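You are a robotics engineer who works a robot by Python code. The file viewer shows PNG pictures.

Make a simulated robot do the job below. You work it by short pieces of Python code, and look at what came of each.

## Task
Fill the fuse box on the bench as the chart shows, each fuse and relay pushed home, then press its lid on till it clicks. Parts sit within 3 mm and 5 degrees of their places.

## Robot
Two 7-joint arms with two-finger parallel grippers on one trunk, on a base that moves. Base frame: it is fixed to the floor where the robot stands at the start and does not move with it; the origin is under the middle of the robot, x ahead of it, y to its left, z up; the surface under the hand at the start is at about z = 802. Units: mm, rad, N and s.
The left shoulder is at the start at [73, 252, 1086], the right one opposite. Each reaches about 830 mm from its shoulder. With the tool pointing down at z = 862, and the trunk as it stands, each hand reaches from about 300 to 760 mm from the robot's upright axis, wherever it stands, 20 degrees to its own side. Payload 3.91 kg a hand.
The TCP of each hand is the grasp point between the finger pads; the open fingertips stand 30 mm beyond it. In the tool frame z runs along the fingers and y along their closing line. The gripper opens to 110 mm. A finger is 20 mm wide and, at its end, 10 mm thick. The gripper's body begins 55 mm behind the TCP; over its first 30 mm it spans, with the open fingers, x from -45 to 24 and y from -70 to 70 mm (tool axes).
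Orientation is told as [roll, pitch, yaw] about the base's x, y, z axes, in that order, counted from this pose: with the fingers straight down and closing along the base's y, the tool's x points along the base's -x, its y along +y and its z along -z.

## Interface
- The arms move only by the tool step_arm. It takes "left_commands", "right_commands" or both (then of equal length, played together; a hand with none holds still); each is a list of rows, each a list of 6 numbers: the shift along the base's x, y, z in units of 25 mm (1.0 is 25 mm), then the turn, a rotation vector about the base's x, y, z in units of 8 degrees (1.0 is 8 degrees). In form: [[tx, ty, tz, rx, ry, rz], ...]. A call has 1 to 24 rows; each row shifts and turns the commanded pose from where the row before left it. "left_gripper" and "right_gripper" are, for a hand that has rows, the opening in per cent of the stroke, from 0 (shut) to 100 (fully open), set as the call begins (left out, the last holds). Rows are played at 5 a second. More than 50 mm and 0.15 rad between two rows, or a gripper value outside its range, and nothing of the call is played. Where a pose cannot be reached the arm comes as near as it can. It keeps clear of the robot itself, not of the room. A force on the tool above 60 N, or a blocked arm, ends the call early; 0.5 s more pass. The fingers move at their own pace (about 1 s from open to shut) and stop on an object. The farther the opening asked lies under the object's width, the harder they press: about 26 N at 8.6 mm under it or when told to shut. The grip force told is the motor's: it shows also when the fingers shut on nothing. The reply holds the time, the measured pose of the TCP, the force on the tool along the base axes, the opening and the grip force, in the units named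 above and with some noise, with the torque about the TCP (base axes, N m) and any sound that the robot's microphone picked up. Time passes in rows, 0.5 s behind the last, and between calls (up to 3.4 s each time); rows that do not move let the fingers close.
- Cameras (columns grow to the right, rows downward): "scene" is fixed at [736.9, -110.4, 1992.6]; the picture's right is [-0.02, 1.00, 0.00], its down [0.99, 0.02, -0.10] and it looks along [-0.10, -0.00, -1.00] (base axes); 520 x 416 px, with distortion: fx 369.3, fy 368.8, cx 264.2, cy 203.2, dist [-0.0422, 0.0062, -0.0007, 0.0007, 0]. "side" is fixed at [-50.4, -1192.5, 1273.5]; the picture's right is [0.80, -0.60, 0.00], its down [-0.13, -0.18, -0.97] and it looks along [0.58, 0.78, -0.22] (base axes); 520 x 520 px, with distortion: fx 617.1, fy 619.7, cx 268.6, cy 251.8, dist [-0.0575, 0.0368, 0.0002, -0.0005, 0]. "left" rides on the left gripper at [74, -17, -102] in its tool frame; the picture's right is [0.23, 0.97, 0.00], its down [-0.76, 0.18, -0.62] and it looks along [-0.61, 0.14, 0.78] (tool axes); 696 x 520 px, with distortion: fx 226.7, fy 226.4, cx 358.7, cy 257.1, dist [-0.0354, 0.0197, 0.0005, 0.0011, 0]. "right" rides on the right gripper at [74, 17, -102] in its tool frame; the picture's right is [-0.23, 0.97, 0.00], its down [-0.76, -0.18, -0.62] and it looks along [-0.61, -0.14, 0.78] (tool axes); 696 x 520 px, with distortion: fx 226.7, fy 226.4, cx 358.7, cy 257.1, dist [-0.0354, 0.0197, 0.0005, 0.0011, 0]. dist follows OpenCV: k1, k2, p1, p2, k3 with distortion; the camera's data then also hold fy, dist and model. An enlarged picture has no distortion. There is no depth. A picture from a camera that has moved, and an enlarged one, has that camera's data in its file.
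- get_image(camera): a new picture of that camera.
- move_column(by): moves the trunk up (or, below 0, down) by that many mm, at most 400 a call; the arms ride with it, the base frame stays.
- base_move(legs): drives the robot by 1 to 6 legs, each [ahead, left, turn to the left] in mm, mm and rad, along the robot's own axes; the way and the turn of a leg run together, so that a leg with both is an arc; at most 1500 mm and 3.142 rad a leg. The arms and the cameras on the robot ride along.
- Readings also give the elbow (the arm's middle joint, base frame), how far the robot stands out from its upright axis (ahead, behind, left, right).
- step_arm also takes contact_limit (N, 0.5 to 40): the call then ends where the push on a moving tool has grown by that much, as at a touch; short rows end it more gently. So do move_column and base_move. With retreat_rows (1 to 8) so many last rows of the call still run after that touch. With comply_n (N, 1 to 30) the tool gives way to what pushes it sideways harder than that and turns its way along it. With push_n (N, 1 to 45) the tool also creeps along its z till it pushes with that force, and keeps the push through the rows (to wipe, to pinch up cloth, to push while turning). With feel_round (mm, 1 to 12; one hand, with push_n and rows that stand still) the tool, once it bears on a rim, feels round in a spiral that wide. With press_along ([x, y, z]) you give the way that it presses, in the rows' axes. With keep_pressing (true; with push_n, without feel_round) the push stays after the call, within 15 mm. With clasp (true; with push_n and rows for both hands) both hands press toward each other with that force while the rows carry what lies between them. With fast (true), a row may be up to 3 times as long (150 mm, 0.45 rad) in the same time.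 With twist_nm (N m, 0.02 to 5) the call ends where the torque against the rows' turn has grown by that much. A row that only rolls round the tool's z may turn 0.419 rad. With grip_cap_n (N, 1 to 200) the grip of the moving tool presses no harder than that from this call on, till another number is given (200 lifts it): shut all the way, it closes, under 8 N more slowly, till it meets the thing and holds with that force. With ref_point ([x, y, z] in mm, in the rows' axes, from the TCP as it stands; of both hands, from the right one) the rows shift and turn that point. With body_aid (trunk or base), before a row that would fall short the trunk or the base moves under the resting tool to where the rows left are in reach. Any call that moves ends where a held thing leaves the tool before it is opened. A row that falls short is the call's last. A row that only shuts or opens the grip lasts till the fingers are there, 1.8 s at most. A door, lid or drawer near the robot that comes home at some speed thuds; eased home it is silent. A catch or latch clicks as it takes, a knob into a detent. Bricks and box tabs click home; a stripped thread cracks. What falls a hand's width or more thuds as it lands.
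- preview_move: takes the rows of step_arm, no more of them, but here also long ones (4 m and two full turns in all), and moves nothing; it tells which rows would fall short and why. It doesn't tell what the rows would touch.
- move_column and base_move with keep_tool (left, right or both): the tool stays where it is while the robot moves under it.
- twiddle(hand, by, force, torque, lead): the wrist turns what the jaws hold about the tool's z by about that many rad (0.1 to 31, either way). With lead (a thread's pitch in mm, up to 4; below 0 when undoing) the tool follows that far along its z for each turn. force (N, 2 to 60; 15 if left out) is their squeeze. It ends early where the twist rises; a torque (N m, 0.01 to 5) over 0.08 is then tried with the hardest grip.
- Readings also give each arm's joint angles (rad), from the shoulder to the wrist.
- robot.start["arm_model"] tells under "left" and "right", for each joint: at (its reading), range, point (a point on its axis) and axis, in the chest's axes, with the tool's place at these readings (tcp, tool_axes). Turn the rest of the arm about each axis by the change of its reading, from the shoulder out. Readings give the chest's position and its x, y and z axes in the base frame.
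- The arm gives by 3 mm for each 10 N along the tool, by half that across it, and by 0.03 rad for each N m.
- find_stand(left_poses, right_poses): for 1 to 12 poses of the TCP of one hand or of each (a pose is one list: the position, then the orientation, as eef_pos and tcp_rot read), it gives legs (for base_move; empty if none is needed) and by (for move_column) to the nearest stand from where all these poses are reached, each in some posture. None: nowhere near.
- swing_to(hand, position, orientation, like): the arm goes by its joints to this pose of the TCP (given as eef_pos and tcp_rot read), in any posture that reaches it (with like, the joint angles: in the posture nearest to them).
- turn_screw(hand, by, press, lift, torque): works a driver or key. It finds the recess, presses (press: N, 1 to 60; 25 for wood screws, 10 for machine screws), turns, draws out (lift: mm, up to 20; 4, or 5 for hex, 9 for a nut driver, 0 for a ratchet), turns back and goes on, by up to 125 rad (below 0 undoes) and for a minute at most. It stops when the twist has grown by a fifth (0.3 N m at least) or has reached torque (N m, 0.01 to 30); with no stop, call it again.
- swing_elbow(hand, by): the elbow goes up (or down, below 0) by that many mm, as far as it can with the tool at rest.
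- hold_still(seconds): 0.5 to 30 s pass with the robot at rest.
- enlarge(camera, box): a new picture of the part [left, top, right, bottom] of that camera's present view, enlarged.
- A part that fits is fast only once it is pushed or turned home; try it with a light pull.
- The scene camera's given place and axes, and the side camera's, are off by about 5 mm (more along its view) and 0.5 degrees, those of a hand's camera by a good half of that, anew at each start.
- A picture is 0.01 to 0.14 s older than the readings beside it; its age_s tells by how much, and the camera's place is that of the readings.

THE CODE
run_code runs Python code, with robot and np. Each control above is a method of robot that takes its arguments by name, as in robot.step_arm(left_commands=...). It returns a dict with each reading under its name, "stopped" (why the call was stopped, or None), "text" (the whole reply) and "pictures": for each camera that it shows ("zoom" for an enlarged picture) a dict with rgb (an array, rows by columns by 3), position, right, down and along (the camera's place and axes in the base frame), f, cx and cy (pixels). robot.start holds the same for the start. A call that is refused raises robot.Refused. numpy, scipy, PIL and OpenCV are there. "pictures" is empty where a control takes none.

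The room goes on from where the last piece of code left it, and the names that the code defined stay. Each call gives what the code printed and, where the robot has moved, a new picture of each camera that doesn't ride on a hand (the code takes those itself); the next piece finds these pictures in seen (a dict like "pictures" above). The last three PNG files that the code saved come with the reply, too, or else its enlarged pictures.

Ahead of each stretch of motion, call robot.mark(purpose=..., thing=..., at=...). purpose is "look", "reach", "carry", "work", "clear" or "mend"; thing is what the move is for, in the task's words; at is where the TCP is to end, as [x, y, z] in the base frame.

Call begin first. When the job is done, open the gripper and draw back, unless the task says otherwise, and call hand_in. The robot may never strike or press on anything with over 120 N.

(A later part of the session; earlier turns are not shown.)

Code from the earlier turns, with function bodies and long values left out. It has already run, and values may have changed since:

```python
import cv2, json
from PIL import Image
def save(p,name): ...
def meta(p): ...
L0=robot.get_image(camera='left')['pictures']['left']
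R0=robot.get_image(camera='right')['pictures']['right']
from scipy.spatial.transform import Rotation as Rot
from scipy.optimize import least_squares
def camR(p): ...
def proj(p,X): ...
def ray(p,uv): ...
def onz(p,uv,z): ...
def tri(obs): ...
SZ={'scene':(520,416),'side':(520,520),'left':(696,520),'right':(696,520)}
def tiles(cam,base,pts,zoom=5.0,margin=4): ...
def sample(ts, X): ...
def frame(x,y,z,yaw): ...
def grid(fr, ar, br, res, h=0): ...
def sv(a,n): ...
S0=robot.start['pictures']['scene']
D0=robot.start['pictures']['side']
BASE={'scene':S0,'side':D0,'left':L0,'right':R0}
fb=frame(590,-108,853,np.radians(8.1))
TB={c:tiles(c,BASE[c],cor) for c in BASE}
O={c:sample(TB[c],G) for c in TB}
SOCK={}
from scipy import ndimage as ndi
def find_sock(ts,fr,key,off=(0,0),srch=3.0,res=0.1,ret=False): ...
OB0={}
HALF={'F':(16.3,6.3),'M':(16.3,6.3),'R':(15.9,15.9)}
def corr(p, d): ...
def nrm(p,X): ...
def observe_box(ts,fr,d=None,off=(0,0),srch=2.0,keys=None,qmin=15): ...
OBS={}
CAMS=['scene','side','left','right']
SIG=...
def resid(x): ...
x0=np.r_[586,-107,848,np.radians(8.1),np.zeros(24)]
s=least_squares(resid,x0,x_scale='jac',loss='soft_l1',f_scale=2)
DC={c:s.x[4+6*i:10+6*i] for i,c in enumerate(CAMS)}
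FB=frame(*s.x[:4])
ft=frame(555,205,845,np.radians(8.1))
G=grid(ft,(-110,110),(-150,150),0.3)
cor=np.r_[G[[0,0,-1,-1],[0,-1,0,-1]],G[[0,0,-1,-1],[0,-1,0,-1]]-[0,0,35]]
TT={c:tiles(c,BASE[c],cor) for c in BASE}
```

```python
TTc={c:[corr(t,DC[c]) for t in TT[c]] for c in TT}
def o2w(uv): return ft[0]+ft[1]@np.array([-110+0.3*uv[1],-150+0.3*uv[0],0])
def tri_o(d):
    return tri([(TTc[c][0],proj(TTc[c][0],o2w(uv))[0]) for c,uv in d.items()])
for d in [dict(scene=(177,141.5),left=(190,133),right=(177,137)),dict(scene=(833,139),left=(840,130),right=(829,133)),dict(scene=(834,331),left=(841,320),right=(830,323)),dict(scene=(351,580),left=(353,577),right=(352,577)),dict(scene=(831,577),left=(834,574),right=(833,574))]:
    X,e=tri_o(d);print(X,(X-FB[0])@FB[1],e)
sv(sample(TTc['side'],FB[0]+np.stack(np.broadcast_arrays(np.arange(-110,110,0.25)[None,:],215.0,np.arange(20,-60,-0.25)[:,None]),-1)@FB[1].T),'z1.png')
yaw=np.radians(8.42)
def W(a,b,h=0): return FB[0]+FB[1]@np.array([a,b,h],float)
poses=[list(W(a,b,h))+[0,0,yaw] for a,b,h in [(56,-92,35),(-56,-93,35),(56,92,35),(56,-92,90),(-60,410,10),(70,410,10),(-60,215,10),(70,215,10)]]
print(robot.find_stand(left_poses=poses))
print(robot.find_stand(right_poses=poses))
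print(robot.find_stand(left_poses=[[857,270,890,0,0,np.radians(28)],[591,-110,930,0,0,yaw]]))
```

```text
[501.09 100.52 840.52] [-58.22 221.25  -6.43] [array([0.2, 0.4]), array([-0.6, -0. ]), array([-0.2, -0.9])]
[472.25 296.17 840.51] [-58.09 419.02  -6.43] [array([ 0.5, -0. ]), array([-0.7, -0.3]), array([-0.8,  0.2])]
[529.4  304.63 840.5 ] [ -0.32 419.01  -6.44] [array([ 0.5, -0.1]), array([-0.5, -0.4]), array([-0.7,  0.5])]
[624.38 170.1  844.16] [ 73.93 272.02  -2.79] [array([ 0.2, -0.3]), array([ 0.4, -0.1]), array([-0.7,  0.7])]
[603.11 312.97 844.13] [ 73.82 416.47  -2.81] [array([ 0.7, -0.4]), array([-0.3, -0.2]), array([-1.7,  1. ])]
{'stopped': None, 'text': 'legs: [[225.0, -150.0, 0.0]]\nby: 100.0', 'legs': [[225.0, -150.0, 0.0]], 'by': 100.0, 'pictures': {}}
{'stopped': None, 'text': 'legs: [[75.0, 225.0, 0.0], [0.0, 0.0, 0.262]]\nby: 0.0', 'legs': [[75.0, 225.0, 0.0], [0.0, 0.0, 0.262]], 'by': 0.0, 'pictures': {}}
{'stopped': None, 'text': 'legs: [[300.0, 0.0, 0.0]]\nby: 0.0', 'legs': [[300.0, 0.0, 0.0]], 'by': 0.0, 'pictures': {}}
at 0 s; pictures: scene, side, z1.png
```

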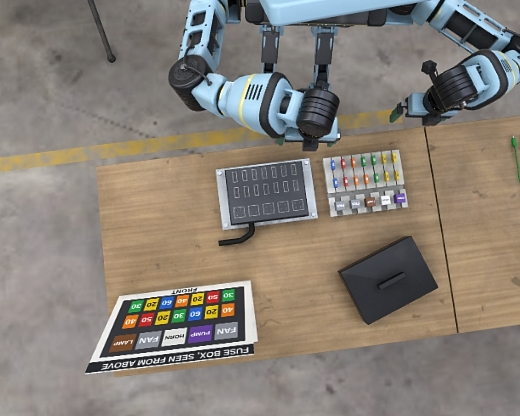

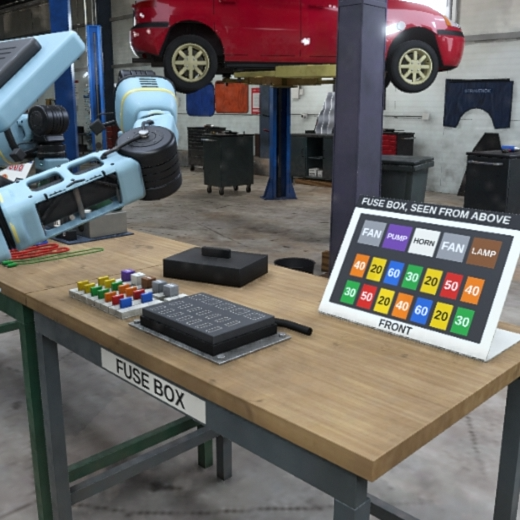

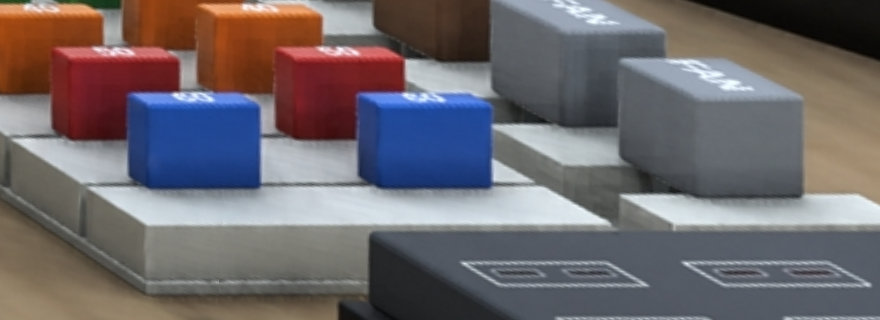

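```python
a=robot.enlarge(camera='scene',box=[160,0,440,200])['pictures']['zoom']
b=robot.enlarge(camera='side',box=[0,260,260,520])['pictures']['zoom']
save(a,'z1.png');save(b,'z2.png')
print(onz(S0,[[96,167],[250,145],[423,127],[519,110],[110,375],[457,333]],802))
for P in poses:
    r=robot.find_stand(left_poses=[P]);print(np.round(P[:3]),r['legs'],r['by'])
```

```text
[[ 509.69 -670.33  802.  ]
 [ 427.8  -162.81  802.  ]
 [ 354.74  412.25  802.  ]
 [ 286.6   745.59  802.  ]
 [1173.23 -588.68  802.  ]
 [1024.34  507.6   802.  ]]
[ 660. -193.  882.] [[225.0, -75.0, 0.0]] 0.0
[ 549. -210.  882.] [[150.0, -75.0, 0.0]] 0.0
[633. -11. 882.] [[75.0, -75.0, 0.0]] 0.0
[ 660. -193.  937.] [[225.0, -75.0, 0.0]] 0.0
[472. 287. 857.] [] 0.0
[600. 306. 857.] [] -100.0
[500.  94. 857.] [] 0.0
[629. 113. 857.] [[75.0, 0.0, 0.0]] 0.0
at 0 s; pictures: scene, side, z1.png, z2.png
```

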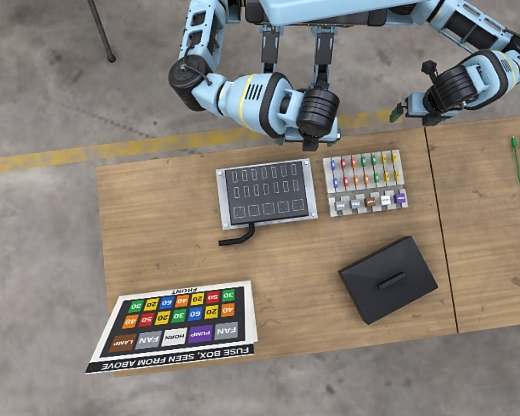

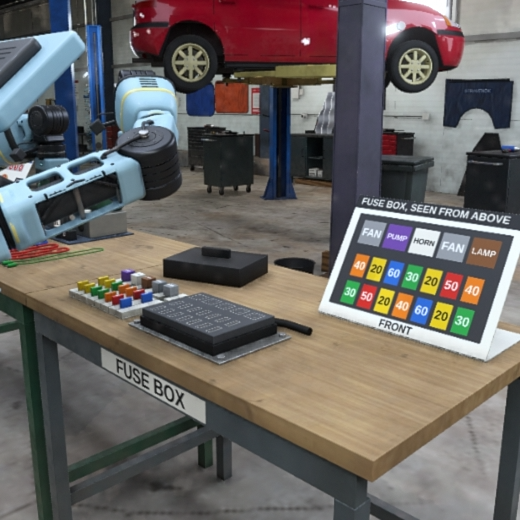

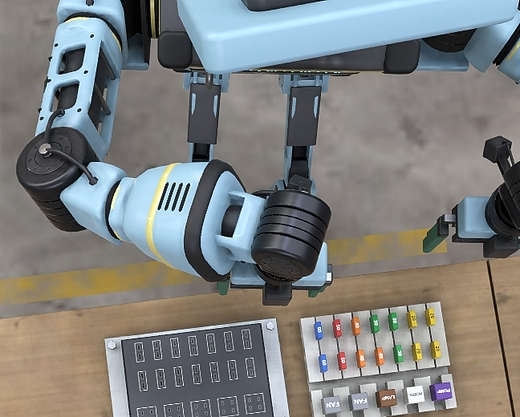

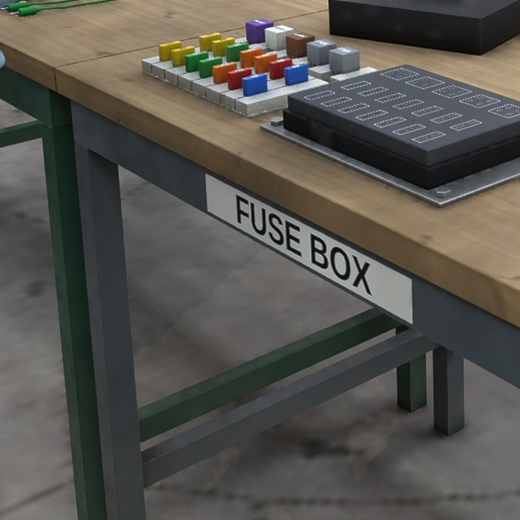

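```python
AM=robot.start['arm_model']
R_DOWN=np.diag([-1.,1,-1])
def toolR(rpy): return Rot.from_euler('xyz',rpy).as_matrix()@R_DOWN
def fk(side,q):
    m=AM[side];R=np.eye(3);t=np.zeros(3);pts=[]
    for i in range(7):
        p=np.array(m['point'][i]);ax=np.array(m['axis'][i]);ax=ax/np.linalg.norm(ax)
        pts.append(R@p+t)
        Ri=Rot.from_rotvec(ax*(q[i]-m['at'][i])).as_matrix()
        t=t+R@(p-Ri@p);R=R@Ri
    return R@np.array(m['tcp'])+t,R@np.array(m['tool_axes']).T,np.array(pts)
CH=np.array(robot.start['chest position']);CA=np.array(robot.start['chest axes']).T
p,Rr,pts=fk('left',AM['left']['at']);print(CH+CA@p,CA@Rr,(CH+pts@CA.T))
def ik(side,P,rpy,base=(0,0,0,0),q0=None):
    Rb=Rot.from_euler('z',base[2]).as_matrix()
    ch=Rb@CH+np.array([base[0],base[1],base[3]]);ca=Rb@CA
    Pt=ca.T@(np.array(P)-ch);Rt=ca.T@toolR(rpy)
    rg=np.array(AM[side]['range']);mid=rg.mean(1);hw=(rg[:,1]-rg[:,0])/2
    def f(q):
        p,R,_=fk(side,q)
        return np.r_[p-Pt,200*Rot.from_matrix(R@Rt.T).as_rotvec(),0.5*((q-mid)/hw)**3]
    q0=np.clip(AM[side]['at'] if q0 is None else q0,rg[:,0]+1e-3,rg[:,1]-1e-3)
    s=least_squares(f,q0,bounds=(rg[:,0],rg[:,1]),max_nfev=80)
    return s.x,np.linalg.norm(s.fun[:6]),np.minimum(s.x-rg[:,0],rg[:,1]-s.x),ch+ca@fk(side,s.x)[2][3]
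for base in [(0,0,0,0),(150,-100,0,0),(150,-100,0,100),(200,-100,0,100),(225,-150,0,100),(180,-50,-0.25,60)]:
    print(base)
    for P in poses+[[857,270,890,0,0,0.49]]:
        q,e,m,el=ik('left',P[:3],P[3:],base);print('  ',np.round(P[:3]),round(e,1),q,round(m.min(),2),m.argmin(),np.round(el))
```

```text
[ 409.55  284.   1053.4 ] [[-1. -0. -0.]
 [-0.  1. -0.]
 [ 0. -0. -1.]] [[  72.89  181.6  1086.78]
 [  72.89  251.6  1086.78]
 [ 125.11  336.7  1087.71]
 [ 269.09  521.5  1104.82]
 [ 330.74  455.9  1154.49]
 [ 409.57  284.1  1243.39]
 [ 409.54  284.   1188.37]]
(0, 0, 0, 0)
   [ 660. -193.  882.] 73.6 [ 2.07 -0.4  -1.57  0.47  1.52 -1.3   1.02] 0.0 1 [ 367.   94. 1076.]
   [ 549. -210.  882.] 33.1 [ 2.07 -0.4  -1.57  0.73  1.53 -1.44  1.28] 0.0 1 [ 367.   94. 1077.]
   [633. -11. 882.] 0.0 [ 2.08 -0.08 -1.56  0.74  1.54 -1.56  0.97] 0.32 1 [ 402.  194. 1077.]
   [ 660. -193.  937.] 74.0 [ 2.17 -0.4  -1.57  0.47  1.59 -1.36  1.02] 0.0 1 [ 367.   94. 1105.]
   [472. 287. 857.] 0.0 [ 2.01  1.02 -1.57  1.98  1.49 -1.51  1.1 ] 0.49 5 [ 271.  520. 1067.]
   [600. 306. 857.] 0.0 [ 2.03  0.76 -1.56  1.38  1.52 -1.51  0.77] 0.49 5 [ 333.  460. 1066.]
   [500.  94. 857.] 0.0 [ 2.09  0.48 -1.67  1.75  1.54 -1.47  1.42] 0.54 5 [ 382.  378. 1079.]
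   [629. 113. 857.] 0.0 [ 2.04  0.29 -1.59  1.12  1.53 -1.51  0.98] 0.49 5 [ 400.  319. 1065.]
   [857 270 890] 103.7 [ 2.02  0.09 -0.84  0.19  0.82 -1.27  0.54] 0.15 3 [ 407.  259. 1078.]
(150, -100, 0, 0)
   [ 660. -193.  882.] 0.0 [ 2.12 -0.08 -1.63  1.24  1.6  -1.51  1.46] 0.32 1 [ 552.   96. 1088.]
   [ 549. -210.  882.] 0.0 [ 2.15 -0.07 -1.66  1.61  1.61 -1.48  1.83] 0.33 1 [ 552.   97. 1099.]
   [633. -11. 882.] 0.0 [ 2.15  0.48 -1.67  1.82  1.59 -1.49  1.48] 0.52 5 [ 531.  280. 1097.]
   [ 660. -193.  937.] 0.0 [ 2.23 -0.08 -1.61  1.23  1.7  -1.56  1.45] 0.32 1 [ 550.   96. 1125.]
   [472. 287. 857.] 0.0 [ 0.72  1.69 -0.4   2.41  1.49 -1.34  0.96] 0.1 3 [ 245.  483. 1119.]
   [600. 306. 857.] 0.0 [ 1.86  1.31 -1.41  1.95  1.48 -1.52  0.79] 0.48 5 [ 336.  465. 1064.]
   [500.  94. 857.] 0.0 [ 2.05  0.92 -1.66  2.41  1.44 -1.51  1.65] 0.1 3 [ 449.  397. 1070.]
   [629. 113. 857.] 0.0 [ 2.06  0.83 -1.63  1.95  1.5  -1.49  1.27] 0.51 5 [ 470.  376. 1072.]
   [857 270 890] 1.6 [ 2.04  0.26 -0.95  0.19  0.96 -1.61  0.39] 0.15 3 [ 551.  213. 1083.]
(150, -100, 0, 100)
   [ 660. -193.  882.] 0.0 [ 1.89 -0.1  -1.63  1.16  1.39 -1.45  1.42] 0.31 1 [ 543.   90. 1115.]
   [ 549. -210.  882.] 0.0 [ 1.9  -0.08 -1.7   1.55  1.36 -1.45  1.8 ] 0.32 1 [ 544.   96. 1114.]
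   [633. -11. 882.] 0.0 [ 1.92  0.47 -1.68  1.75  1.37 -1.41  1.46] 0.59 5 [ 528.  274. 1126.]
   [ 660. -193.  937.] 0.0 [ 2.02 -0.08 -1.64  1.22  1.51 -1.48  1.45] 0.32 1 [ 551.   95. 1156.]
   [472. 287. 857.] 0.0 [ 1.01  1.51 -0.97  2.3   1.18 -1.25  0.99] 0.21 3 [ 258.  482. 1155.]
   [600. 306. 857.] 0.0 [ 1.56  1.24 -1.34  1.86  1.32 -1.35  0.77] 0.65 3 [ 342.  457. 1122.]
   [500.  94. 857.] 0.0 [ 1.72  0.89 -1.66  2.3   1.13 -1.45  1.6 ] 0.21 3 [ 437.  392. 1097.]
   [629. 113. 857.] 0.0 [ 1.8   0.79 -1.6   1.86  1.29 -1.4   1.24] 0.61 5 [ 465.  368. 1108.]
   [857 270 890] 8.0 [ 1.88  0.25 -0.91  0.19  0.94 -1.44  0.39] 0.15 3 [ 547.  212. 1132.]
(200, -100, 0, 100)
   [ 660. -193.  882.] 0.0 [ 1.9  -0.05 -1.67  1.39  1.39 -1.44  1.6 ] 0.35 1 [ 596.  106. 1116.]
   [ 549. -210.  882.] 0.0 [ 1.89 -0.09 -1.73  1.69  1.34 -1.46  1.96] 0.31 1 [ 593.   93. 1112.]
   [633. -11. 882.] 0.0 [ 1.92  0.51 -1.71  1.94  1.33 -1.42  1.61] 0.57 3 [ 572.  287. 1125.]
   [ 660. -193.  937.] 0.0 [ 2.04 -0.04 -1.67  1.44  1.51 -1.47  1.63] 0.36 1 [ 603.  109. 1160.]
   [472. 287. 857.] 0.0 [ 0.59  1.68 -0.71  2.44  1.11 -1.08  1.09] 0.08 3 [ 295.  485. 1205.]
   [600. 306. 857.] 0.0 [ 1.39  1.36 -1.22  2.04  1.28 -1.32  0.83] 0.48 3 [ 353.  471. 1130.]
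   [500.  94. 857.] 0.0 [ 1.67  0.92 -1.69  2.45  1.04 -1.49  1.72] 0.06 3 [ 474.  399. 1087.]
   [629. 113. 857.] 0.0 [ 1.77  0.87 -1.61  2.05  1.23 -1.41  1.36] 0.46 3 [ 497.  386. 1106.]
   [857 270 890] 0.0 [ 1.86  0.61 -1.41  0.87  1.4  -1.46  0.75] 0.55 5 [ 555.  318. 1120.]
(225, -150, 0, 100)
   [ 660. -193.  882.] 0.0 [ 1.92  0.11 -1.71  1.64  1.38 -1.43  1.7 ] 0.52 1 [ 626.  110. 1122.]
   [ 549. -210.  882.] 0.0 [ 1.91  0.04 -1.76  1.92  1.31 -1.45  2.06] 0.44 1 [ 624.   86. 1116.]
   [633. -11. 882.] 0.0 [ 1.89  0.68 -1.7   2.1   1.29 -1.43  1.6 ] 0.41 3 [ 568.  287. 1123.]
   [ 660. -193.  937.] 0.0 [ 2.06  0.12 -1.7   1.69  1.51 -1.45  1.72] 0.52 1 [ 631.  112. 1167.]
   [472. 287. 857.] 0.0 [ 0.85  1.85 -1.08  2.4   1.15 -0.87  0.93] 0.12 3 [ 291.  429. 1253.]
   [600. 306. 857.] 0.0 [ 1.13  1.5  -1.    2.02  1.33 -1.24  0.7 ] 0.49 3 [ 339.  432. 1154.]
   [500.  94. 857.] 7.8 [ 1.22  1.11 -1.25  2.51  0.98 -1.58  1.49] 0.0 3 [ 415.  387. 1058.]
   [629. 113. 857.] 0.0 [ 1.69  1.04 -1.55  2.14  1.21 -1.4   1.28] 0.37 3 [ 475.  374. 1108.]
   [857 270 890] 0.0 [ 1.79  0.74 -1.31  0.98  1.35 -1.48  0.7 ] 0.52 5 [ 552.  305. 1113.]
(180, -50, -0.25, 60)
   [ 660. -193.  882.] 0.0 [ 2.01  0.15 -1.67  1.49  1.49 -1.45  1.75] 0.55 1 [ 639.  113. 1112.]
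   [ 549. -210.  882.] 0.0 [ 2.02  0.06 -1.71  1.74  1.46 -1.44  2.09] 0.46 1 [ 633.   84. 1114.]
   [633. -11. 882.] 0.0 [ 1.99  0.7  -1.68  2.07  1.41 -1.46  1.78] 0.44 3 [ 623.  295. 1112.]
   [ 660. -193.  937.] 0.0 [ 2.13  0.15 -1.66  1.52  1.6  -1.49  1.75] 0.52 5 [ 641.  114. 1152.]
   [472. 287. 857.] 28.6 [ 0.3   2.18 -0.75  2.51  1.24 -0.49  1.3 ] 0.0 3 [ 443.  436. 1312.]
   [600. 306. 857.] 0.0 [ 0.83  1.76 -0.77  2.25  1.41 -1.09  1.02] 0.26 3 [ 403.  494. 1192.]
   [500.  94. 857.] 21.5 [ 1.39  0.99 -1.26  2.51  1.16 -1.71  1.84] 0.0 3 [ 534.  391. 1018.]
   [629. 113. 857.] 0.0 [ 1.79  1.1  -1.55  2.23  1.29 -1.45  1.54] 0.29 3 [ 547.  407. 1092.]
   [857 270 890] 0.0 [ 1.91  1.01 -1.46  1.24  1.49 -1.48  0.97] 0.53 5 [ 572.  384. 1110.]
at 0 s; pictures: none, as the robot has not moved
```

```python
test=[list(W(a,b,h))+[0,0,yaw] for a,b,h in [(56,-92,30),(56,-92,70),(-56,-93,30),(-58,221,5),(-58,419,5),(-58,320,5),(-58,320,70),(74,416,5)]]
res=[]
for bx in (90,120,150):
  for by in (-90,-130,-170,-210):
    for th in (-0.15,0,0.15):
      for dz in (0,):
        ms=[];q=None;Q=[]
        for P in test:
            q,e,m,el=ik('left',P[:3],P[3:],(bx,by,th,dz),q);ms.append(m.min()-e*0.05);Q.append(q)
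        Q=np.array(Q);res.append((min(ms),bx,by,th,dz,Q[:,1].min(),Q[:,3].min(),Q[:,3].max()))
for r in sorted(res,reverse=True)[:14]: print(np.round(r,2))
```

```text
[   0.35  120.   -210.      0.15    0.     -0.02    1.21    2.17]
[   0.32   90.   -210.      0.      0.      0.17    1.28    2.19]
[   0.31   90.   -210.      0.15    0.     -0.09    1.02    2.06]
[   0.3    90.   -170.      0.      0.      0.05    1.16    2.21]
[   0.27   90.   -130.      0.      0.     -0.08    1.02    2.24]
[   0.26  120.   -170.      0.15    0.     -0.14    1.08    2.18]
[   0.24  150.   -210.      0.15    0.      0.03    1.37    2.28]
[   0.22  150.   -170.      0.15    0.     -0.09    1.26    2.29]
[   0.21  120.   -210.      0.      0.      0.22    1.43    2.3 ]
[   0.2    90.   -210.     -0.15    0.      0.41    1.49    2.31]
[   0.2   120.   -170.      0.      0.      0.1     1.32    2.32]
[   0.19  150.   -130.      0.15    0.     -0.21    1.12    2.32]
[   0.18   90.   -170.      0.15    0.     -0.22    0.87    2.07]
[  0.18  90.   -90.     0.     0.    -0.22   0.82   2.27]
at 0 s; pictures: none, as the robot has not moved
```

```python
robot.mark(purpose='reach',thing='fuses and relays in the tray',at=[509,114,1053])
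r=robot.base_move(legs=[[100,-170,0]])
print(r['text'])
LAST=r
L1=robot.get_image(camera='left')['pictures']['left'];print(meta(L1))
save(L1,'z1.png')
```

```text
clock: 2.5
left_eef_pos: [510.6, 105.4, 1052.0]
left_tcp_rot: [0.001, 0.0, -0.002]
left_force: [0.5, 0.2, -0.9]
left_ft_torque: [-0.01, -0.02, 0.0]
left_finger_gap: 109.8
left_gripper_force: 0.1
left_joint angles: [2.126, 1.021, -1.066, 2.094, 1.859, -2.011, 1.143]
left_elbow: [371.5, 344.0, 1104.7]
right_eef_pos: [598.4, -195.5, 1119.3]
right_tcp_rot: [-0.001, 0.0, -0.004]
right_force: [1.3, -0.2, -0.4]
right_ft_torque: [0.02, 0.01, 0.02]
right_finger_gap: 110.0
right_gripper_force: 0.0
right_joint angles: [2.375, 0.161, -1.248, 1.365, -1.368, 1.974, -1.854]
right_elbow: [491.4, -456.6, 1182.1]
trunk travel left (down, up): [-350.0, 164.0]
robot x, y, heading: [100.4, -180.1, -0.004]
stands out: [544.0, 306.0, 597.0, 351.0]
chest position: [156.1, -176.5, 1095.4]
chest axes: [[0.8594, -0.0028, -0.5112], [0.0035, 1.0, 0.0003], [0.5112, -0.0021, 0.8594]]
{'position': array([ 436.5,   87.9, 1154.8]), 'right': array([-0.23,  0.97, -0.  ]), 'down': array([0.76, 0.18, 0.62]), 'along': array([ 0.61,  0.14, -0.78]), 'f': 226.7, 'cx': 358.7, 'cy': 257.1, 'fy': 226.4, 'dist': array([-0.04,  0.02,  0.  ,  0.  ,  0.  ]), 'model': 'radial', 'age_s': 0.036, 'rgb': (520, 696, 3)}
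at 3 s; pictures: scene, side, z1.png
```

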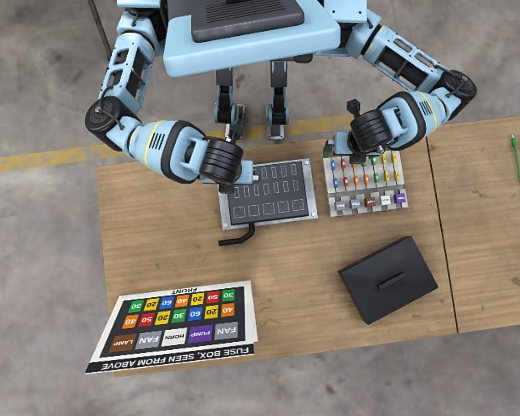

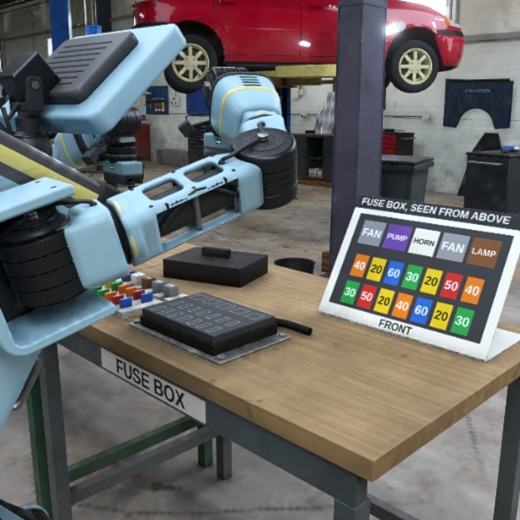

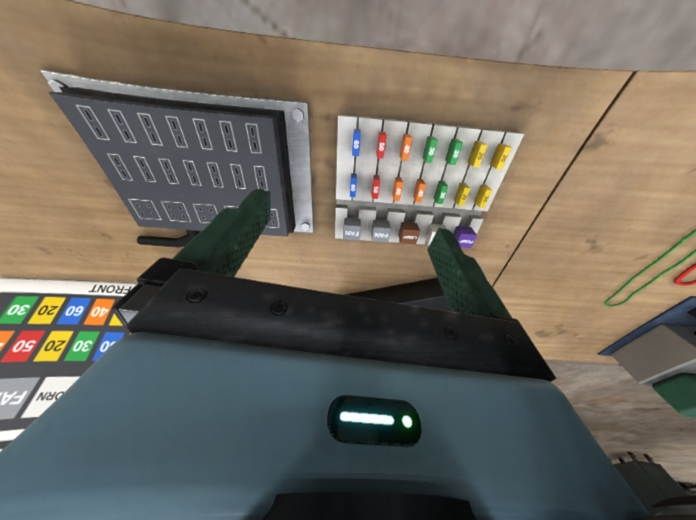

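```python
BOXC=lambda fr: fr[0]+np.array([[-80,-115,0],[-80,115,0],[80,-115,0],[80,115,0]])@fr[1].T
TB1=tiles('left',L1,BOXC(FB))
TT1=tiles('left',L1,cor)
ob1=observe_box(TB1,FB,DC['left'],srch=4)
def fit_frame(p,ob,fr0):
    ks=list(ob);S=np.array([SOCK[k] for k in ks]);U=np.array([ob[k] for k in ks])
    def f(x):
        fr=frame(*x);return ((nrm(p,fr[0]+S@fr[1].T)-U)/1e-4).ravel()
    s=least_squares(f,np.r_[fr0[0],np.arctan2(fr0[1][1,0],fr0[1][0,0])],loss='soft_l1',f_scale=3,x_scale='jac')
    return s.x,np.sqrt(np.mean(s.fun**2))
x,e=fit_frame(corr(TB1[0],DC['left']),ob1,FB);print(len(ob1),x[:3],np.degrees(x[3]),e)
f1=robot.enlarge(camera='left',box=[180,170,320,290])['pictures']['zoom']
f2=robot.enlarge(camera='left',box=[400,210,540,330])['pictures']['zoom']
save(f1,'z1.png');save(f2,'z2.png')
ls=robot.enlarge(camera='side',box=[60,90,200,230])['pictures']['zoom'];save(ls,'z3.png')
```

```text
15 [ 589.58 -109.88  848.18] 8.440138275170721 1.2161057448510917
at 3 s; pictures: z1.png, z2.png, z3.png
```

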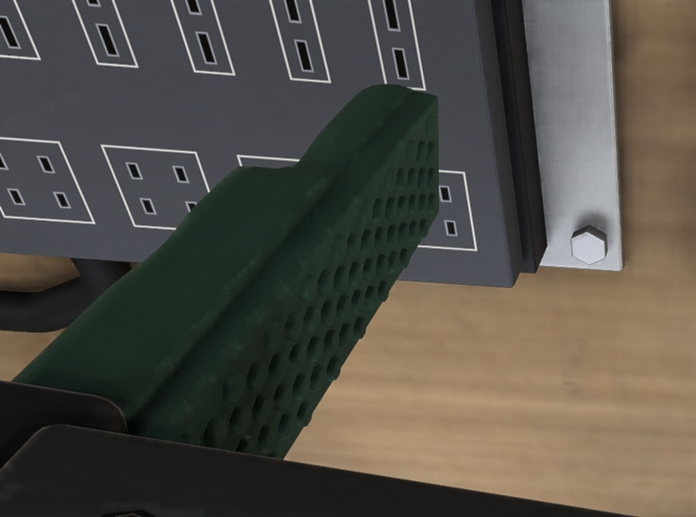

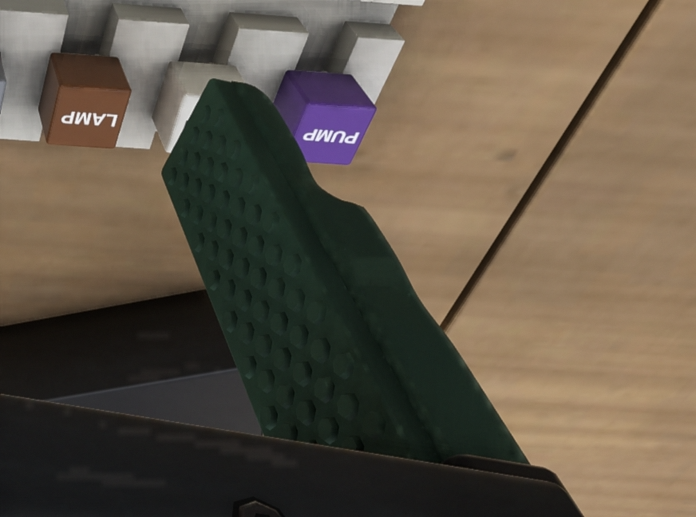

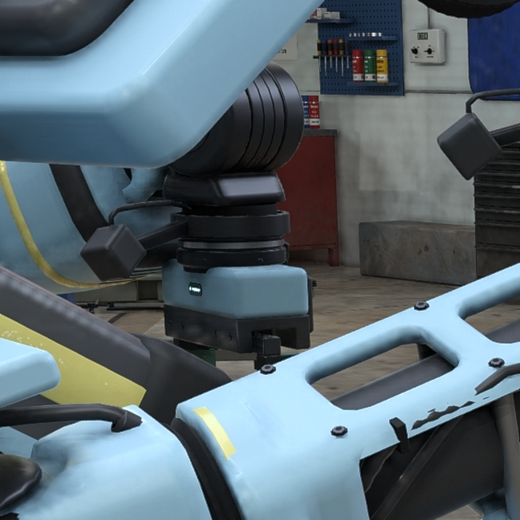

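```python
for i in range(4):
    g=robot.get_image(camera='left');p=g['pictures']['left'];print(p['position'],np.round(p['along'],4).tolist(),np.round(p['right'],4).tolist(),p['age_s'])
print(g.keys(),g['text'])
print(L0['position'],robot.start['left_eef_pos'])
CT=np.array([74.,-17,-102])
# nominal camera axes in the tool frame, from start reading
Rt0=toolR(robot.start['left_tcp_rot']);Rt1=toolR(LAST['left_tcp_rot'])
np.set_printoptions(precision=4)
print(camR(L0)@Rt0);print(camR(L1)@Rt1)
np.set_printoptions(precision=2)
CR=Rot.from_matrix([camR(L0)@Rt0,camR(L1)@Rt1]).mean().as_matrix()
def intool(p,d=None):
    q=dict(p);q['position']=CT.copy();q['right'],q['down'],q['along']=CR
    return corr(q,d) if d is not None else q
def ony(p,uv,y):
    r=ray(p,uv);o=np.asarray(p['position'],float);return o+r*((y-o[1])/r[:,1])[:,None]
for d in (None,DC['left']):
    print(ony(intool(f1,d),[[437,96],[438,205],[283,457]],-55));print(ony(intool(f2,d),[[211,79],[162,175],[262,434]],55))
```

```text
[ 436.5   87.9 1154.8] [0.6071, 0.1391, -0.7823] [-0.2252, 0.9743, -0.0015] 0.036
[ 436.5   87.9 1154.8] [0.6071, 0.1391, -0.7823] [-0.2252, 0.9743, -0.0015] 0.036
[ 436.5   87.9 1154.8] [0.6071, 0.1391, -0.7823] [-0.2252, 0.9743, -0.0015] 0.036
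[ 436.5   87.9 1154.8] [0.6071, 0.1391, -0.7823] [-0.2252, 0.9743, -0.0015] 0.036
dict_keys(['stopped', 'text', 'taken', 'pictures']) taken
[ 337.   266.6 1154. ] [409.1, 283.9, 1053.2]
[[ 0.2265  0.9741 -0.0005]
 [-0.7619  0.1768 -0.6231]
 [-0.6069  0.1416  0.7822]]
[[ 0.2271  0.9738  0.0025]
 [-0.7616  0.1792 -0.6226]
 [-0.6068  0.1395  0.7824]]
[[ 13.05 -55.    21.92]
 [ -3.65 -55.    21.72]
 [ -4.71 -55.   -30.04]]
[[  7.31  55.    32.37]
 [-12.24  55.    31.9 ]
 [-12.59  55.   -23.31]]
[[ 13.18 -55.    22.77]
 [ -4.15 -55.    22.75]
 [ -5.37 -55.   -30.66]]
[[ 10.83  55.    27.11]
 [ -8.32  55.    26.56]
 [ -8.68  55.   -27.72]]
at 3 s; pictures: none, as the robot has not moved
```

```python
def onx(p,uv,x):
    r=ray(p,uv);o=np.asarray(p['position'],float);return o+r*((x-o[0])/r[:,0])[:,None]
def intool2(p):
    q=intool(p);q['position']=np.array([73.7,-14.9,-100.6]);return q
print(onx(intool2(f1),[[437,96],[410,87],[380,87],[345,100],[315,140],[300,165],[243,168],[200,215],[130,290],[20,378]],9.3))
print(onx(intool2(f2),[[211,79],[250,85],[275,105],[300,150],[320,190],[362,208],[400,270],[440,325],[525,460]],9.3))
CMD={'left':[np.array(LAST['left_eef_pos'],float),Rot.from_euler('xyz',LAST['left_tcp_rot'])],
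     'right':[np.array(LAST['right_eef_pos'],float),Rot.from_euler('xyz',LAST['right_tcp_rot'])]}
def ease(n):
    t=np.arange(1,n+1)/n;return 0.5*(t*t*(3-2*t))+0.5*t
def rows_from(P,Rs,p0,r0):
    out=[]
    for p,r in zip(P,Rs):
        out.append(list(np.r_[(p-p0)/25,(r*r0.inv()).as_rotvec()/np.radians(8)]));p0,r0=p,r
    return out
def line_rows(side,p1,r1=None,n=6):
    p0,r0=CMD[side];r1=r0 if r1 is None else r1;s=ease(n);dv=(r1*r0.inv()).as_rotvec()
    return rows_from([p0+(np.asarray(p1)-p0)*u for u in s],[Rot.from_rotvec(dv*u)*r0 for u in s],p0,r0)
FB=frame(590.2,-109.9,847.5,np.radians(8.43));yaw=np.radians(8.43)
RY=Rot.from_euler('z',yaw)
tgt=W(73.9,320,-2.8+30+18)
lr=line_rows('left',tgt,RY,10);rr=line_rows('right',[610,-470,1150],None,10)
print(tgt);print(robot.preview_move(left_commands=lr,right_commands=rr)['text'])
```

```text
[[  9.3  -55.05  30.33]
 [  9.3  -59.08  31.34]
 [  9.3  -62.51  29.38]
 [  9.3  -65.01  23.44]
 [  9.3  -64.15  11.35]
 [  9.3  -63.31   4.82]
 [  9.3  -68.38   1.69]
 [  9.3  -67.92  -9.24]
 [  9.3  -67.41 -23.66]
 [  9.3  -68.8  -37.56]]
[[  9.3   54.63  29.16]
 [  9.3   61.52  29.93]
 [  9.3   64.07  25.03]
 [  9.3   63.68  12.94]
 [  9.3   62.99   3.31]
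 [  9.3   68.27   0.88]
 [  9.3   68.04 -11.55]
 [  9.3   68.8  -20.9 ]
 [  9.3   68.62 -40.02]]
[616.39 217.48 892.7 ]
every row is in reach
at 3 s; pictures: scene, side
```

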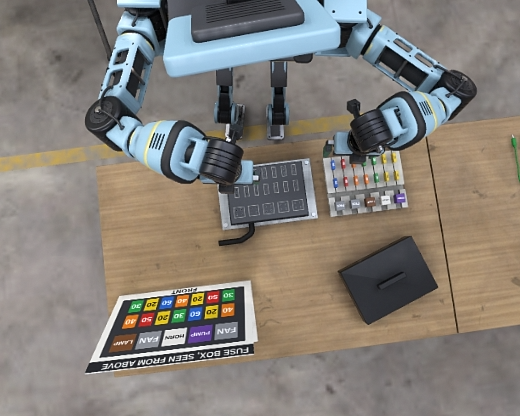

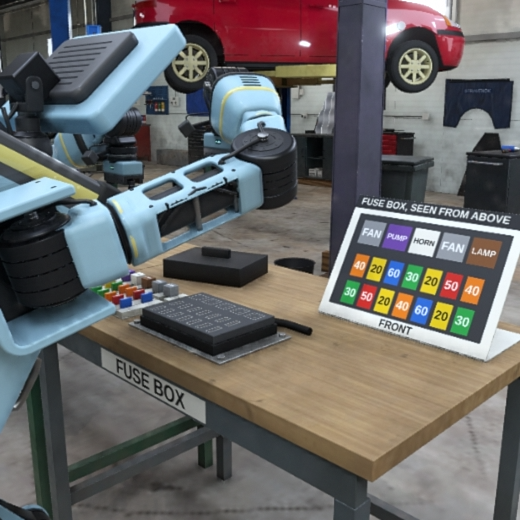

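```python
def upd(side,rows):
    p,r=CMD[side]
    for w in rows:
        p=p+25*np.array(w[:3]);r=Rot.from_rotvec(np.radians(8)*np.array(w[3:]))*r
    CMD[side]=[p,r]
LOG=[]
def show(r):
    print('t',r['clock'],'pos',r['left_eef_pos'],'rot',r['left_tcp_rot'],'F',r['left_force'],'T',r['left_ft_torque'],'gap',r['left_finger_gap'],'gf',r['left_gripper_force'],'stop',r['stopped'])
    known=('clock','left_','right_','trunk','robot x','stands','chest')
    ex=[l for l in r['text'].split('\n') if not l.startswith(known)]
    if ex: print('   ',ex)
def step(rows,grip=None,**kw):
    global LAST
    if grip is not None: kw['left_gripper']=float(grip/110*100)
    r=robot.step_arm(left_commands=[[float(v) for v in w] for w in rows],**kw)
    upd('left',rows);LAST=r;LOG.append((CMD['left'][0].copy(),r));show(r);print('    cmd',CMD['left'][0]);return r
robot.mark(purpose='reach',thing='LAMP relay',at=[float(v) for v in W(73.9,320,10)])
r=step(lr,grip=37,right_commands=[[float(v) for v in w] for w in rr]);upd('right',rr)
print(r['text']);print(r['pictures'].keys())
L2=robot.get_image(camera='left')['pictures']['left'];print(meta(L2))
save(L2,'z1.png')
zz=robot.enlarge(camera='left',box=[270,140,450,290])['pictures']['zoom'];save(zz,'z2.png')
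```

```text
t 5.0 pos [617.4, 216.0, 895.2] rot [-0.003, -0.002, 0.149] F [0.9, 0.7, 0.4] T [0.01, -0.03, 0.03] gap 36.7 gf 0.0 stop None
    ["left joints allow a turn about the tool's z of: [3.665, -2.269]", "right joints allow a turn about the tool's z of: [5.411, -0.524]"]
    cmd [616.39 217.48 892.7 ]
clock: 5.0
left_eef_pos: [617.4, 216.0, 895.2]
left_tcp_rot: [-0.003, -0.002, 0.149]
left_force: [0.9, 0.7, 0.4]
left_ft_torque: [0.01, -0.03, 0.03]
left_finger_gap: 36.7
left_gripper_force: 0.0
left_joint angles: [1.929, 1.122, -1.34, 1.716, 1.504, -1.646, 0.733]
left_elbow: [347.0, 358.4, 1060.8]
right_eef_pos: [610.6, -469.7, 1152.3]
right_tcp_rot: [0.001, 0.0, -0.004]
right_force: [-0.4, 0.7, -1.0]
right_ft_torque: [0.01, 0.06, -0.02]
right_finger_gap: 110.0
right_gripper_force: 0.1
right_joint angles: [2.608, 0.792, -1.529, 1.501, -1.225, 1.983, -2.353]
right_elbow: [394.8, -644.0, 1208.6]
left joints allow a turn about the tool's z of: [3.665, -2.269]
right joints allow a turn about the tool's z of: [5.411, -0.524]
trunk travel left (down, up): [-350.0, 164.0]
robot x, y, heading: [100.5, -180.2, -0.004]
stands out: [566.0, 306.0, 610.0, 537.0]
chest position: [156.1, -176.3, 1095.3]
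chest axes: [[0.8595, -0.0029, -0.5112], [0.0034, 1.0, 0.0], [0.5112, -0.0018, 0.8595]]
dict_keys([])
{'position': array([546.2, 189.1, 995.8]), 'right': array([-0.37,  0.93, -0.  ]), 'down': array([0.73, 0.29, 0.62]), 'along': array([ 0.58,  0.23, -0.78]), 'f': 226.7, 'cx': 358.7, 'cy': 257.1, 'fy': 226.4, 'dist': array([-0.04,  0.02,  0.  ,  0.  ,  0.  ]), 'model': 'radial', 'age_s': 0.025, 'rgb': (520, 696, 3)}
at 5 s; pictures: scene, side, z1.png, z2.png
```

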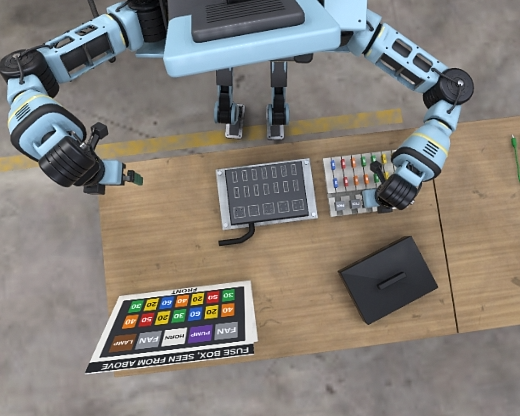

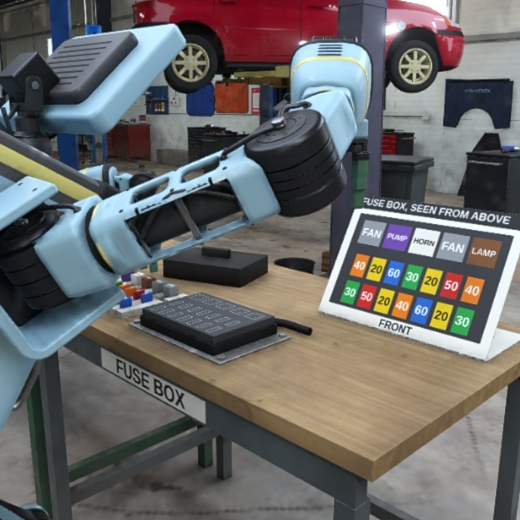

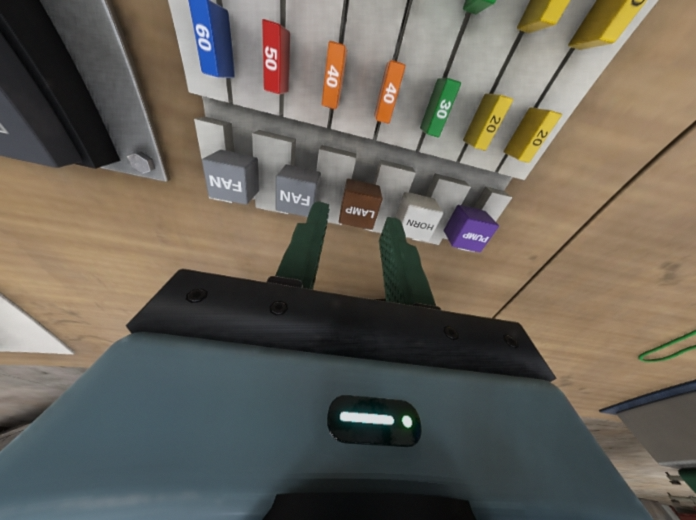

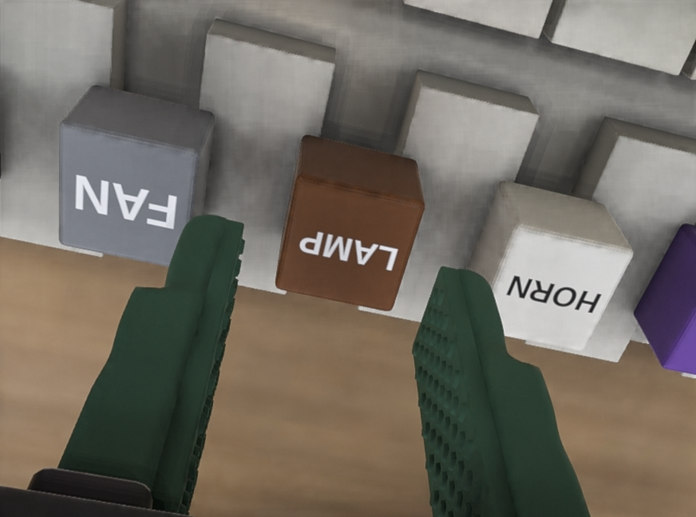

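```python
def samp_pts(ts,X):
    n=len(X);m=int(np.ceil(n/200))*200
    P=np.vstack([X,np.repeat(X[-1:],m-n,0)]).reshape(-1,200,3)
    return sample(ts,P).reshape(-1,3)[:n]
def cub_edges(dim,o_loc,inset=2.0,step=1.5,skip=()):
    # cuboid with origin at the middle of its top; returns visible edge sample points, directions, tags
    a,b,h=dim[0]/2,dim[1]/2,dim[2]
    vis={'+a':o_loc[0]>a,'-a':o_loc[0]<-a,'+b':o_loc[1]>b,'-b':o_loc[1]<-b,'top':o_loc[2]>0,'bot':o_loc[2]<-h}
    E=[]
    for sa,na in ((1,'+a'),(-1,'-a')):
        E.append((na,'top',(sa,-1,0),(sa,1,0)));E.append((na,'bot',(sa,-1,-1),(sa,1,-1)))
        for sb,nb in ((1,'+b'),(-1,'-b')): E.append((na,nb,(sa,sb,0),(sa,sb,-1)))
    for sb,nb in ((1,'+b'),(-1,'-b')):
        E.append((nb,'top',(-1,sb,0),(1,sb,0)));E.append((nb,'bot',(-1,sb,-1),(1,sb,-1)))
    U=[];D=[];T=[];sc=np.array([a,b,h])
    for f1_,f2_,p,q in E:
        if vis[f1_]==vis[f2_]: continue      # silhouette edges only
        if (f1_+f2_) in skip: continue
        p=np.array(p,float);q=np.array(q,float);Ln=np.linalg.norm((q-p)*sc)
        for t in np.linspace(inset/Ln,1-inset/Ln,max(4,int((Ln-2*inset)/step))):
            U.append(p+(q-p)*t);D.append((q-p)*sc/Ln);T.append(f1_+f2_)
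    return np.array(U),np.array(D),T
def edge_search(ts,X,Dw,cen,w=1.2,res=0.05,sm=0.12):
    o=np.asarray(ts[0]['position']);v=X-o;v/=np.linalg.norm(v,axis=1)[:,None]
    N=np.cross(Dw,v);N/=np.linalg.norm(N,axis=1)[:,None]
    N*=np.sign(((X-cen)*N).sum(1))[:,None]
    s=np.arange(-w-0.5,w+0.5+1e-6,res)
    C=0
    for dd in (-0.4,0,0.4):
        C=C+samp_pts(ts,(X[:,None]+dd*Dw[:,None]+s[None,:,None]*N[:,None]).reshape(-1,3)).reshape(len(X),len(s),3)/3
    g=np.linalg.norm(ndi.gaussian_filter1d(C,sm/res,axis=1,order=1),axis=2)/res
    g[:,np.abs(s)>w]=0
    i=g.argmax(1);ii=np.clip(i,1,len(s)-2);k=np.arange(len(X))
    den=g[k,ii-1]-2*g[k,ii]+g[k,ii+1]
    off=s[ii]+res*np.where(den<0,0.5*(g[k,ii-1]-g[k,ii+1])/np.minimum(den,-1e-9),0).clip(-1,1)
    io=np.clip(ii+int(0.5/res),0,len(s)-1);inn=np.clip(ii-int(0.5/res),0,len(s)-1)
    return X+off[:,None]*N,N,g[k,ii],C[k,inn],C[k,io]
def is_finger(c): return (c[:,1]>c[:,0]*1.12)&(c.max(1)<70)&(c[:,1]>=c[:,2])
def bevel_pts(U,dim,N_loc,rad):
    sc=np.array([dim[0]/2,dim[1]/2,dim[2]]);return U*sc
def fit_cub(views,pose,dim,free=(0,1,2,5),ws=(1.8,0.9,0.5),rad=1.0,fit_dim=False,skip=(),gmin=25,prior=None):
    # pose: x,y,z,rx,ry,yaw of the top's middle (z up)
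    x=np.r_[pose,dim].astype(float);free=list(free)+([6,7,8] if fit_dim else [])
    def RR(x): return Rot.from_euler('xyz',x[3:6]).as_matrix()
    for w in ws:
        ob=[]
        for ts in views:
            R=RR(x);o=np.asarray(ts[0]['position']);U,D,T=cub_edges(x[6:],(o-x[:3])@R,skip=skip)
            X=x[:3]+(U*[x[6]/2,x[7]/2,x[8]])@R.T;cen=x[:3]+R@[0,0,-x[8]/2]
            Y,N,g,ci,co=edge_search(ts,X,D@R.T,cen,w)
            ok=(g>gmin)&~is_finger(ci)&(ci.sum(1)>5)&(co.sum(1)>5)
            Nl=N@R;bev=rad*(np.abs(Nl).sum(1)-1)
            ob.append((U[ok],Y[ok],N[ok],bev[ok],o,D[ok],[t for t,k in zip(T,ok) if k]))
        def f(v):
            xx=x.copy();xx[free]=v;R=RR(xx);r=[]
            for U,Y,N,bev,o,D,T in ob:
                X=xx[:3]+(U*[xx[6]/2,xx[7]/2,xx[8]])@R.T
                n=np.cross(D@R.T,Y-o);n/=np.linalg.norm(n,axis=1)[:,None];n*=np.sign((n*N).sum(1))[:,None]
                r.append(((X-Y)*n).sum(1)-bev)
            if prior is not None: r.append(np.array([(xx[i]-m)/sg*0.1 for i,m,sg in prior]))
            return np.concatenate(r)
        s=least_squares(f,x[free],loss='cauchy',f_scale=max(0.1,w/5),x_scale='jac');x[free]=s.x
    return x,dict(n=len(s.fun),med=float(np.median(np.abs(s.fun))),inl=float(np.mean(np.abs(s.fun)<0.2)),ob=ob,r=s.fun)
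FB0=frame(591.08,-109.82,846.94,np.radians(8.4214))
def to_box(p,fr):
    q=dict(p);q['position']=(np.asarray(p['position'])-fr[0])@fr[1]
    q['right'],q['down'],q['along']=camR(p)@fr[1];return q
def pnp(p,ob,fr):
    ks=list(ob);X=fr[0]+np.array([SOCK[k] for k in ks])@fr[1].T;U=np.array([ob[k] for k in ks])
    s=least_squares(lambda d:((nrm(corr(p,d),X)-U)/1e-4).ravel(),np.zeros(6),loss='soft_l1',f_scale=3,x_scale='jac')
    return s.x,np.sqrt(np.mean(s.fun**2))
d1,e1=pnp(TB1[0],ob1,FB);print(d1[:3],np.degrees(d1[3:]),e1)
VW=[[to_box(t,FB0) for t in TTc[c]] for c in ('scene','left','right')]+[[to_box(corr(t,d1),FB) for t in TT1]]
PART={}
for j,nm in enumerate(['FAN','FAN','LAMP','HORN','PUMP']): PART[('r',j)]=dict(name=nm,pose=np.array([73.9,224+48*j,-2.8,0,0,0]))
for j,nm in enumerate([60,50,40,30,30,20,20]): PART[('f',j)]=dict(name=nm,pose=np.array([-58.2,221.2+33*j,-6.4,0,0,0]))
for j,nm in enumerate([60,50,40,40,30,20,20]): PART[('m',j)]=dict(name=nm,pose=np.array([-0.3,221.2+33*j,-6.4,0,0,0]))
DIM={'r':np.array([28,28,25.]),'f':np.array([29.2,8.9,21.6])};DIM['m']=DIM['f']
for k,P in PART.items():
    x,inf=fit_cub(VW,P['pose'],DIM[k[0]],fit_dim=True,ws=(1.2,0.7,0.5))
    print(k,P['name'],x[:3],round(np.degrees(x[5]),2),x[6:],inf['n'],round(inf['med'],2),round(inf['inl'],2))
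```

```text
[ 1.    0.8  -3.31] [ 0.02  0.17 -0.08] 0.6474689482496095
('r', 0) FAN [ 73.92 224.05  -2.17] 0.06 [27.65 27.71 25.74] 253 0.09 0.76
('r', 1) FAN [ 73.95 272.12  -2.  ] 0.09 [27.55 27.68 25.98] 320 0.08 0.76
('r', 2) LAMP [ 73.93 320.18  -1.94] 0.03 [27.54 27.6  25.77] 349 0.08 0.84
('r', 3) HORN [ 74.   368.12  -2.1 ] 0.02 [27.69 27.66 25.88] 301 0.1 0.74
('r', 4) PUMP [ 73.83 416.12  -1.9 ] -0.23 [27.59 27.63 25.75] 323 0.09 0.79
('f', 0) 60 [-58.06 221.08  -6.48] -0.02 [28.84  8.86 21.6 ] 248 0.05 0.85
('f', 1) 50 [-58.09 254.1   -6.46] 0.01 [28.81  8.83 21.61] 233 0.05 0.81
('f', 2) 40 [-58.1  287.15  -6.35] 0.04 [28.84  8.81 21.75] 235 0.06 0.85
('f', 3) 30 [-58.11 320.15  -6.32] -0.1 [28.86  8.86 21.89] 190 0.08 0.78
('f', 4) 30 [-58.14 353.13  -6.24] 0.06 [28.83  8.82 22.33] 201 0.1 0.8
('f', 5) 20 [-58.16 386.18  -6.29] -0.07 [28.85  8.79 21.52] 248 0.1 0.75
('f', 6) 20 [-58.18 419.13  -6.24] 0.35 [28.91  8.81 21.46] 248 0.09 0.81
('m', 0) 60 [ -0.03 221.08  -6.34] -0.07 [28.71  8.78 21.98] 187 0.06 0.81
('m', 1) 50 [ -0.08 254.08  -6.49] 0.18 [28.81  8.83 21.48] 186 0.08 0.74
('m', 2) 40 [ -0.09 287.13  -6.32] 0.12 [28.84  8.83 21.73] 240 0.06 0.82
('m', 3) 40 [ -0.1  320.15  -6.39] 0.08 [28.84  8.84 21.63] 248 0.07 0.82
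('m', 4) 30 [ -0.18 353.11  -6.27] 0.16 [28.88  8.75 23.77] 221 0.09 0.79
('m', 5) 20 [ -0.16 386.15  -6.24] -0.13 [28.83  8.7  21.62] 248 0.09 0.73
('m', 6) 20 [ -0.18 419.11  -6.23] 0.24 [28.92  8.72 21.48] 248 0.09 0.74
at 5 s; pictures: none, as the robot has not moved
```

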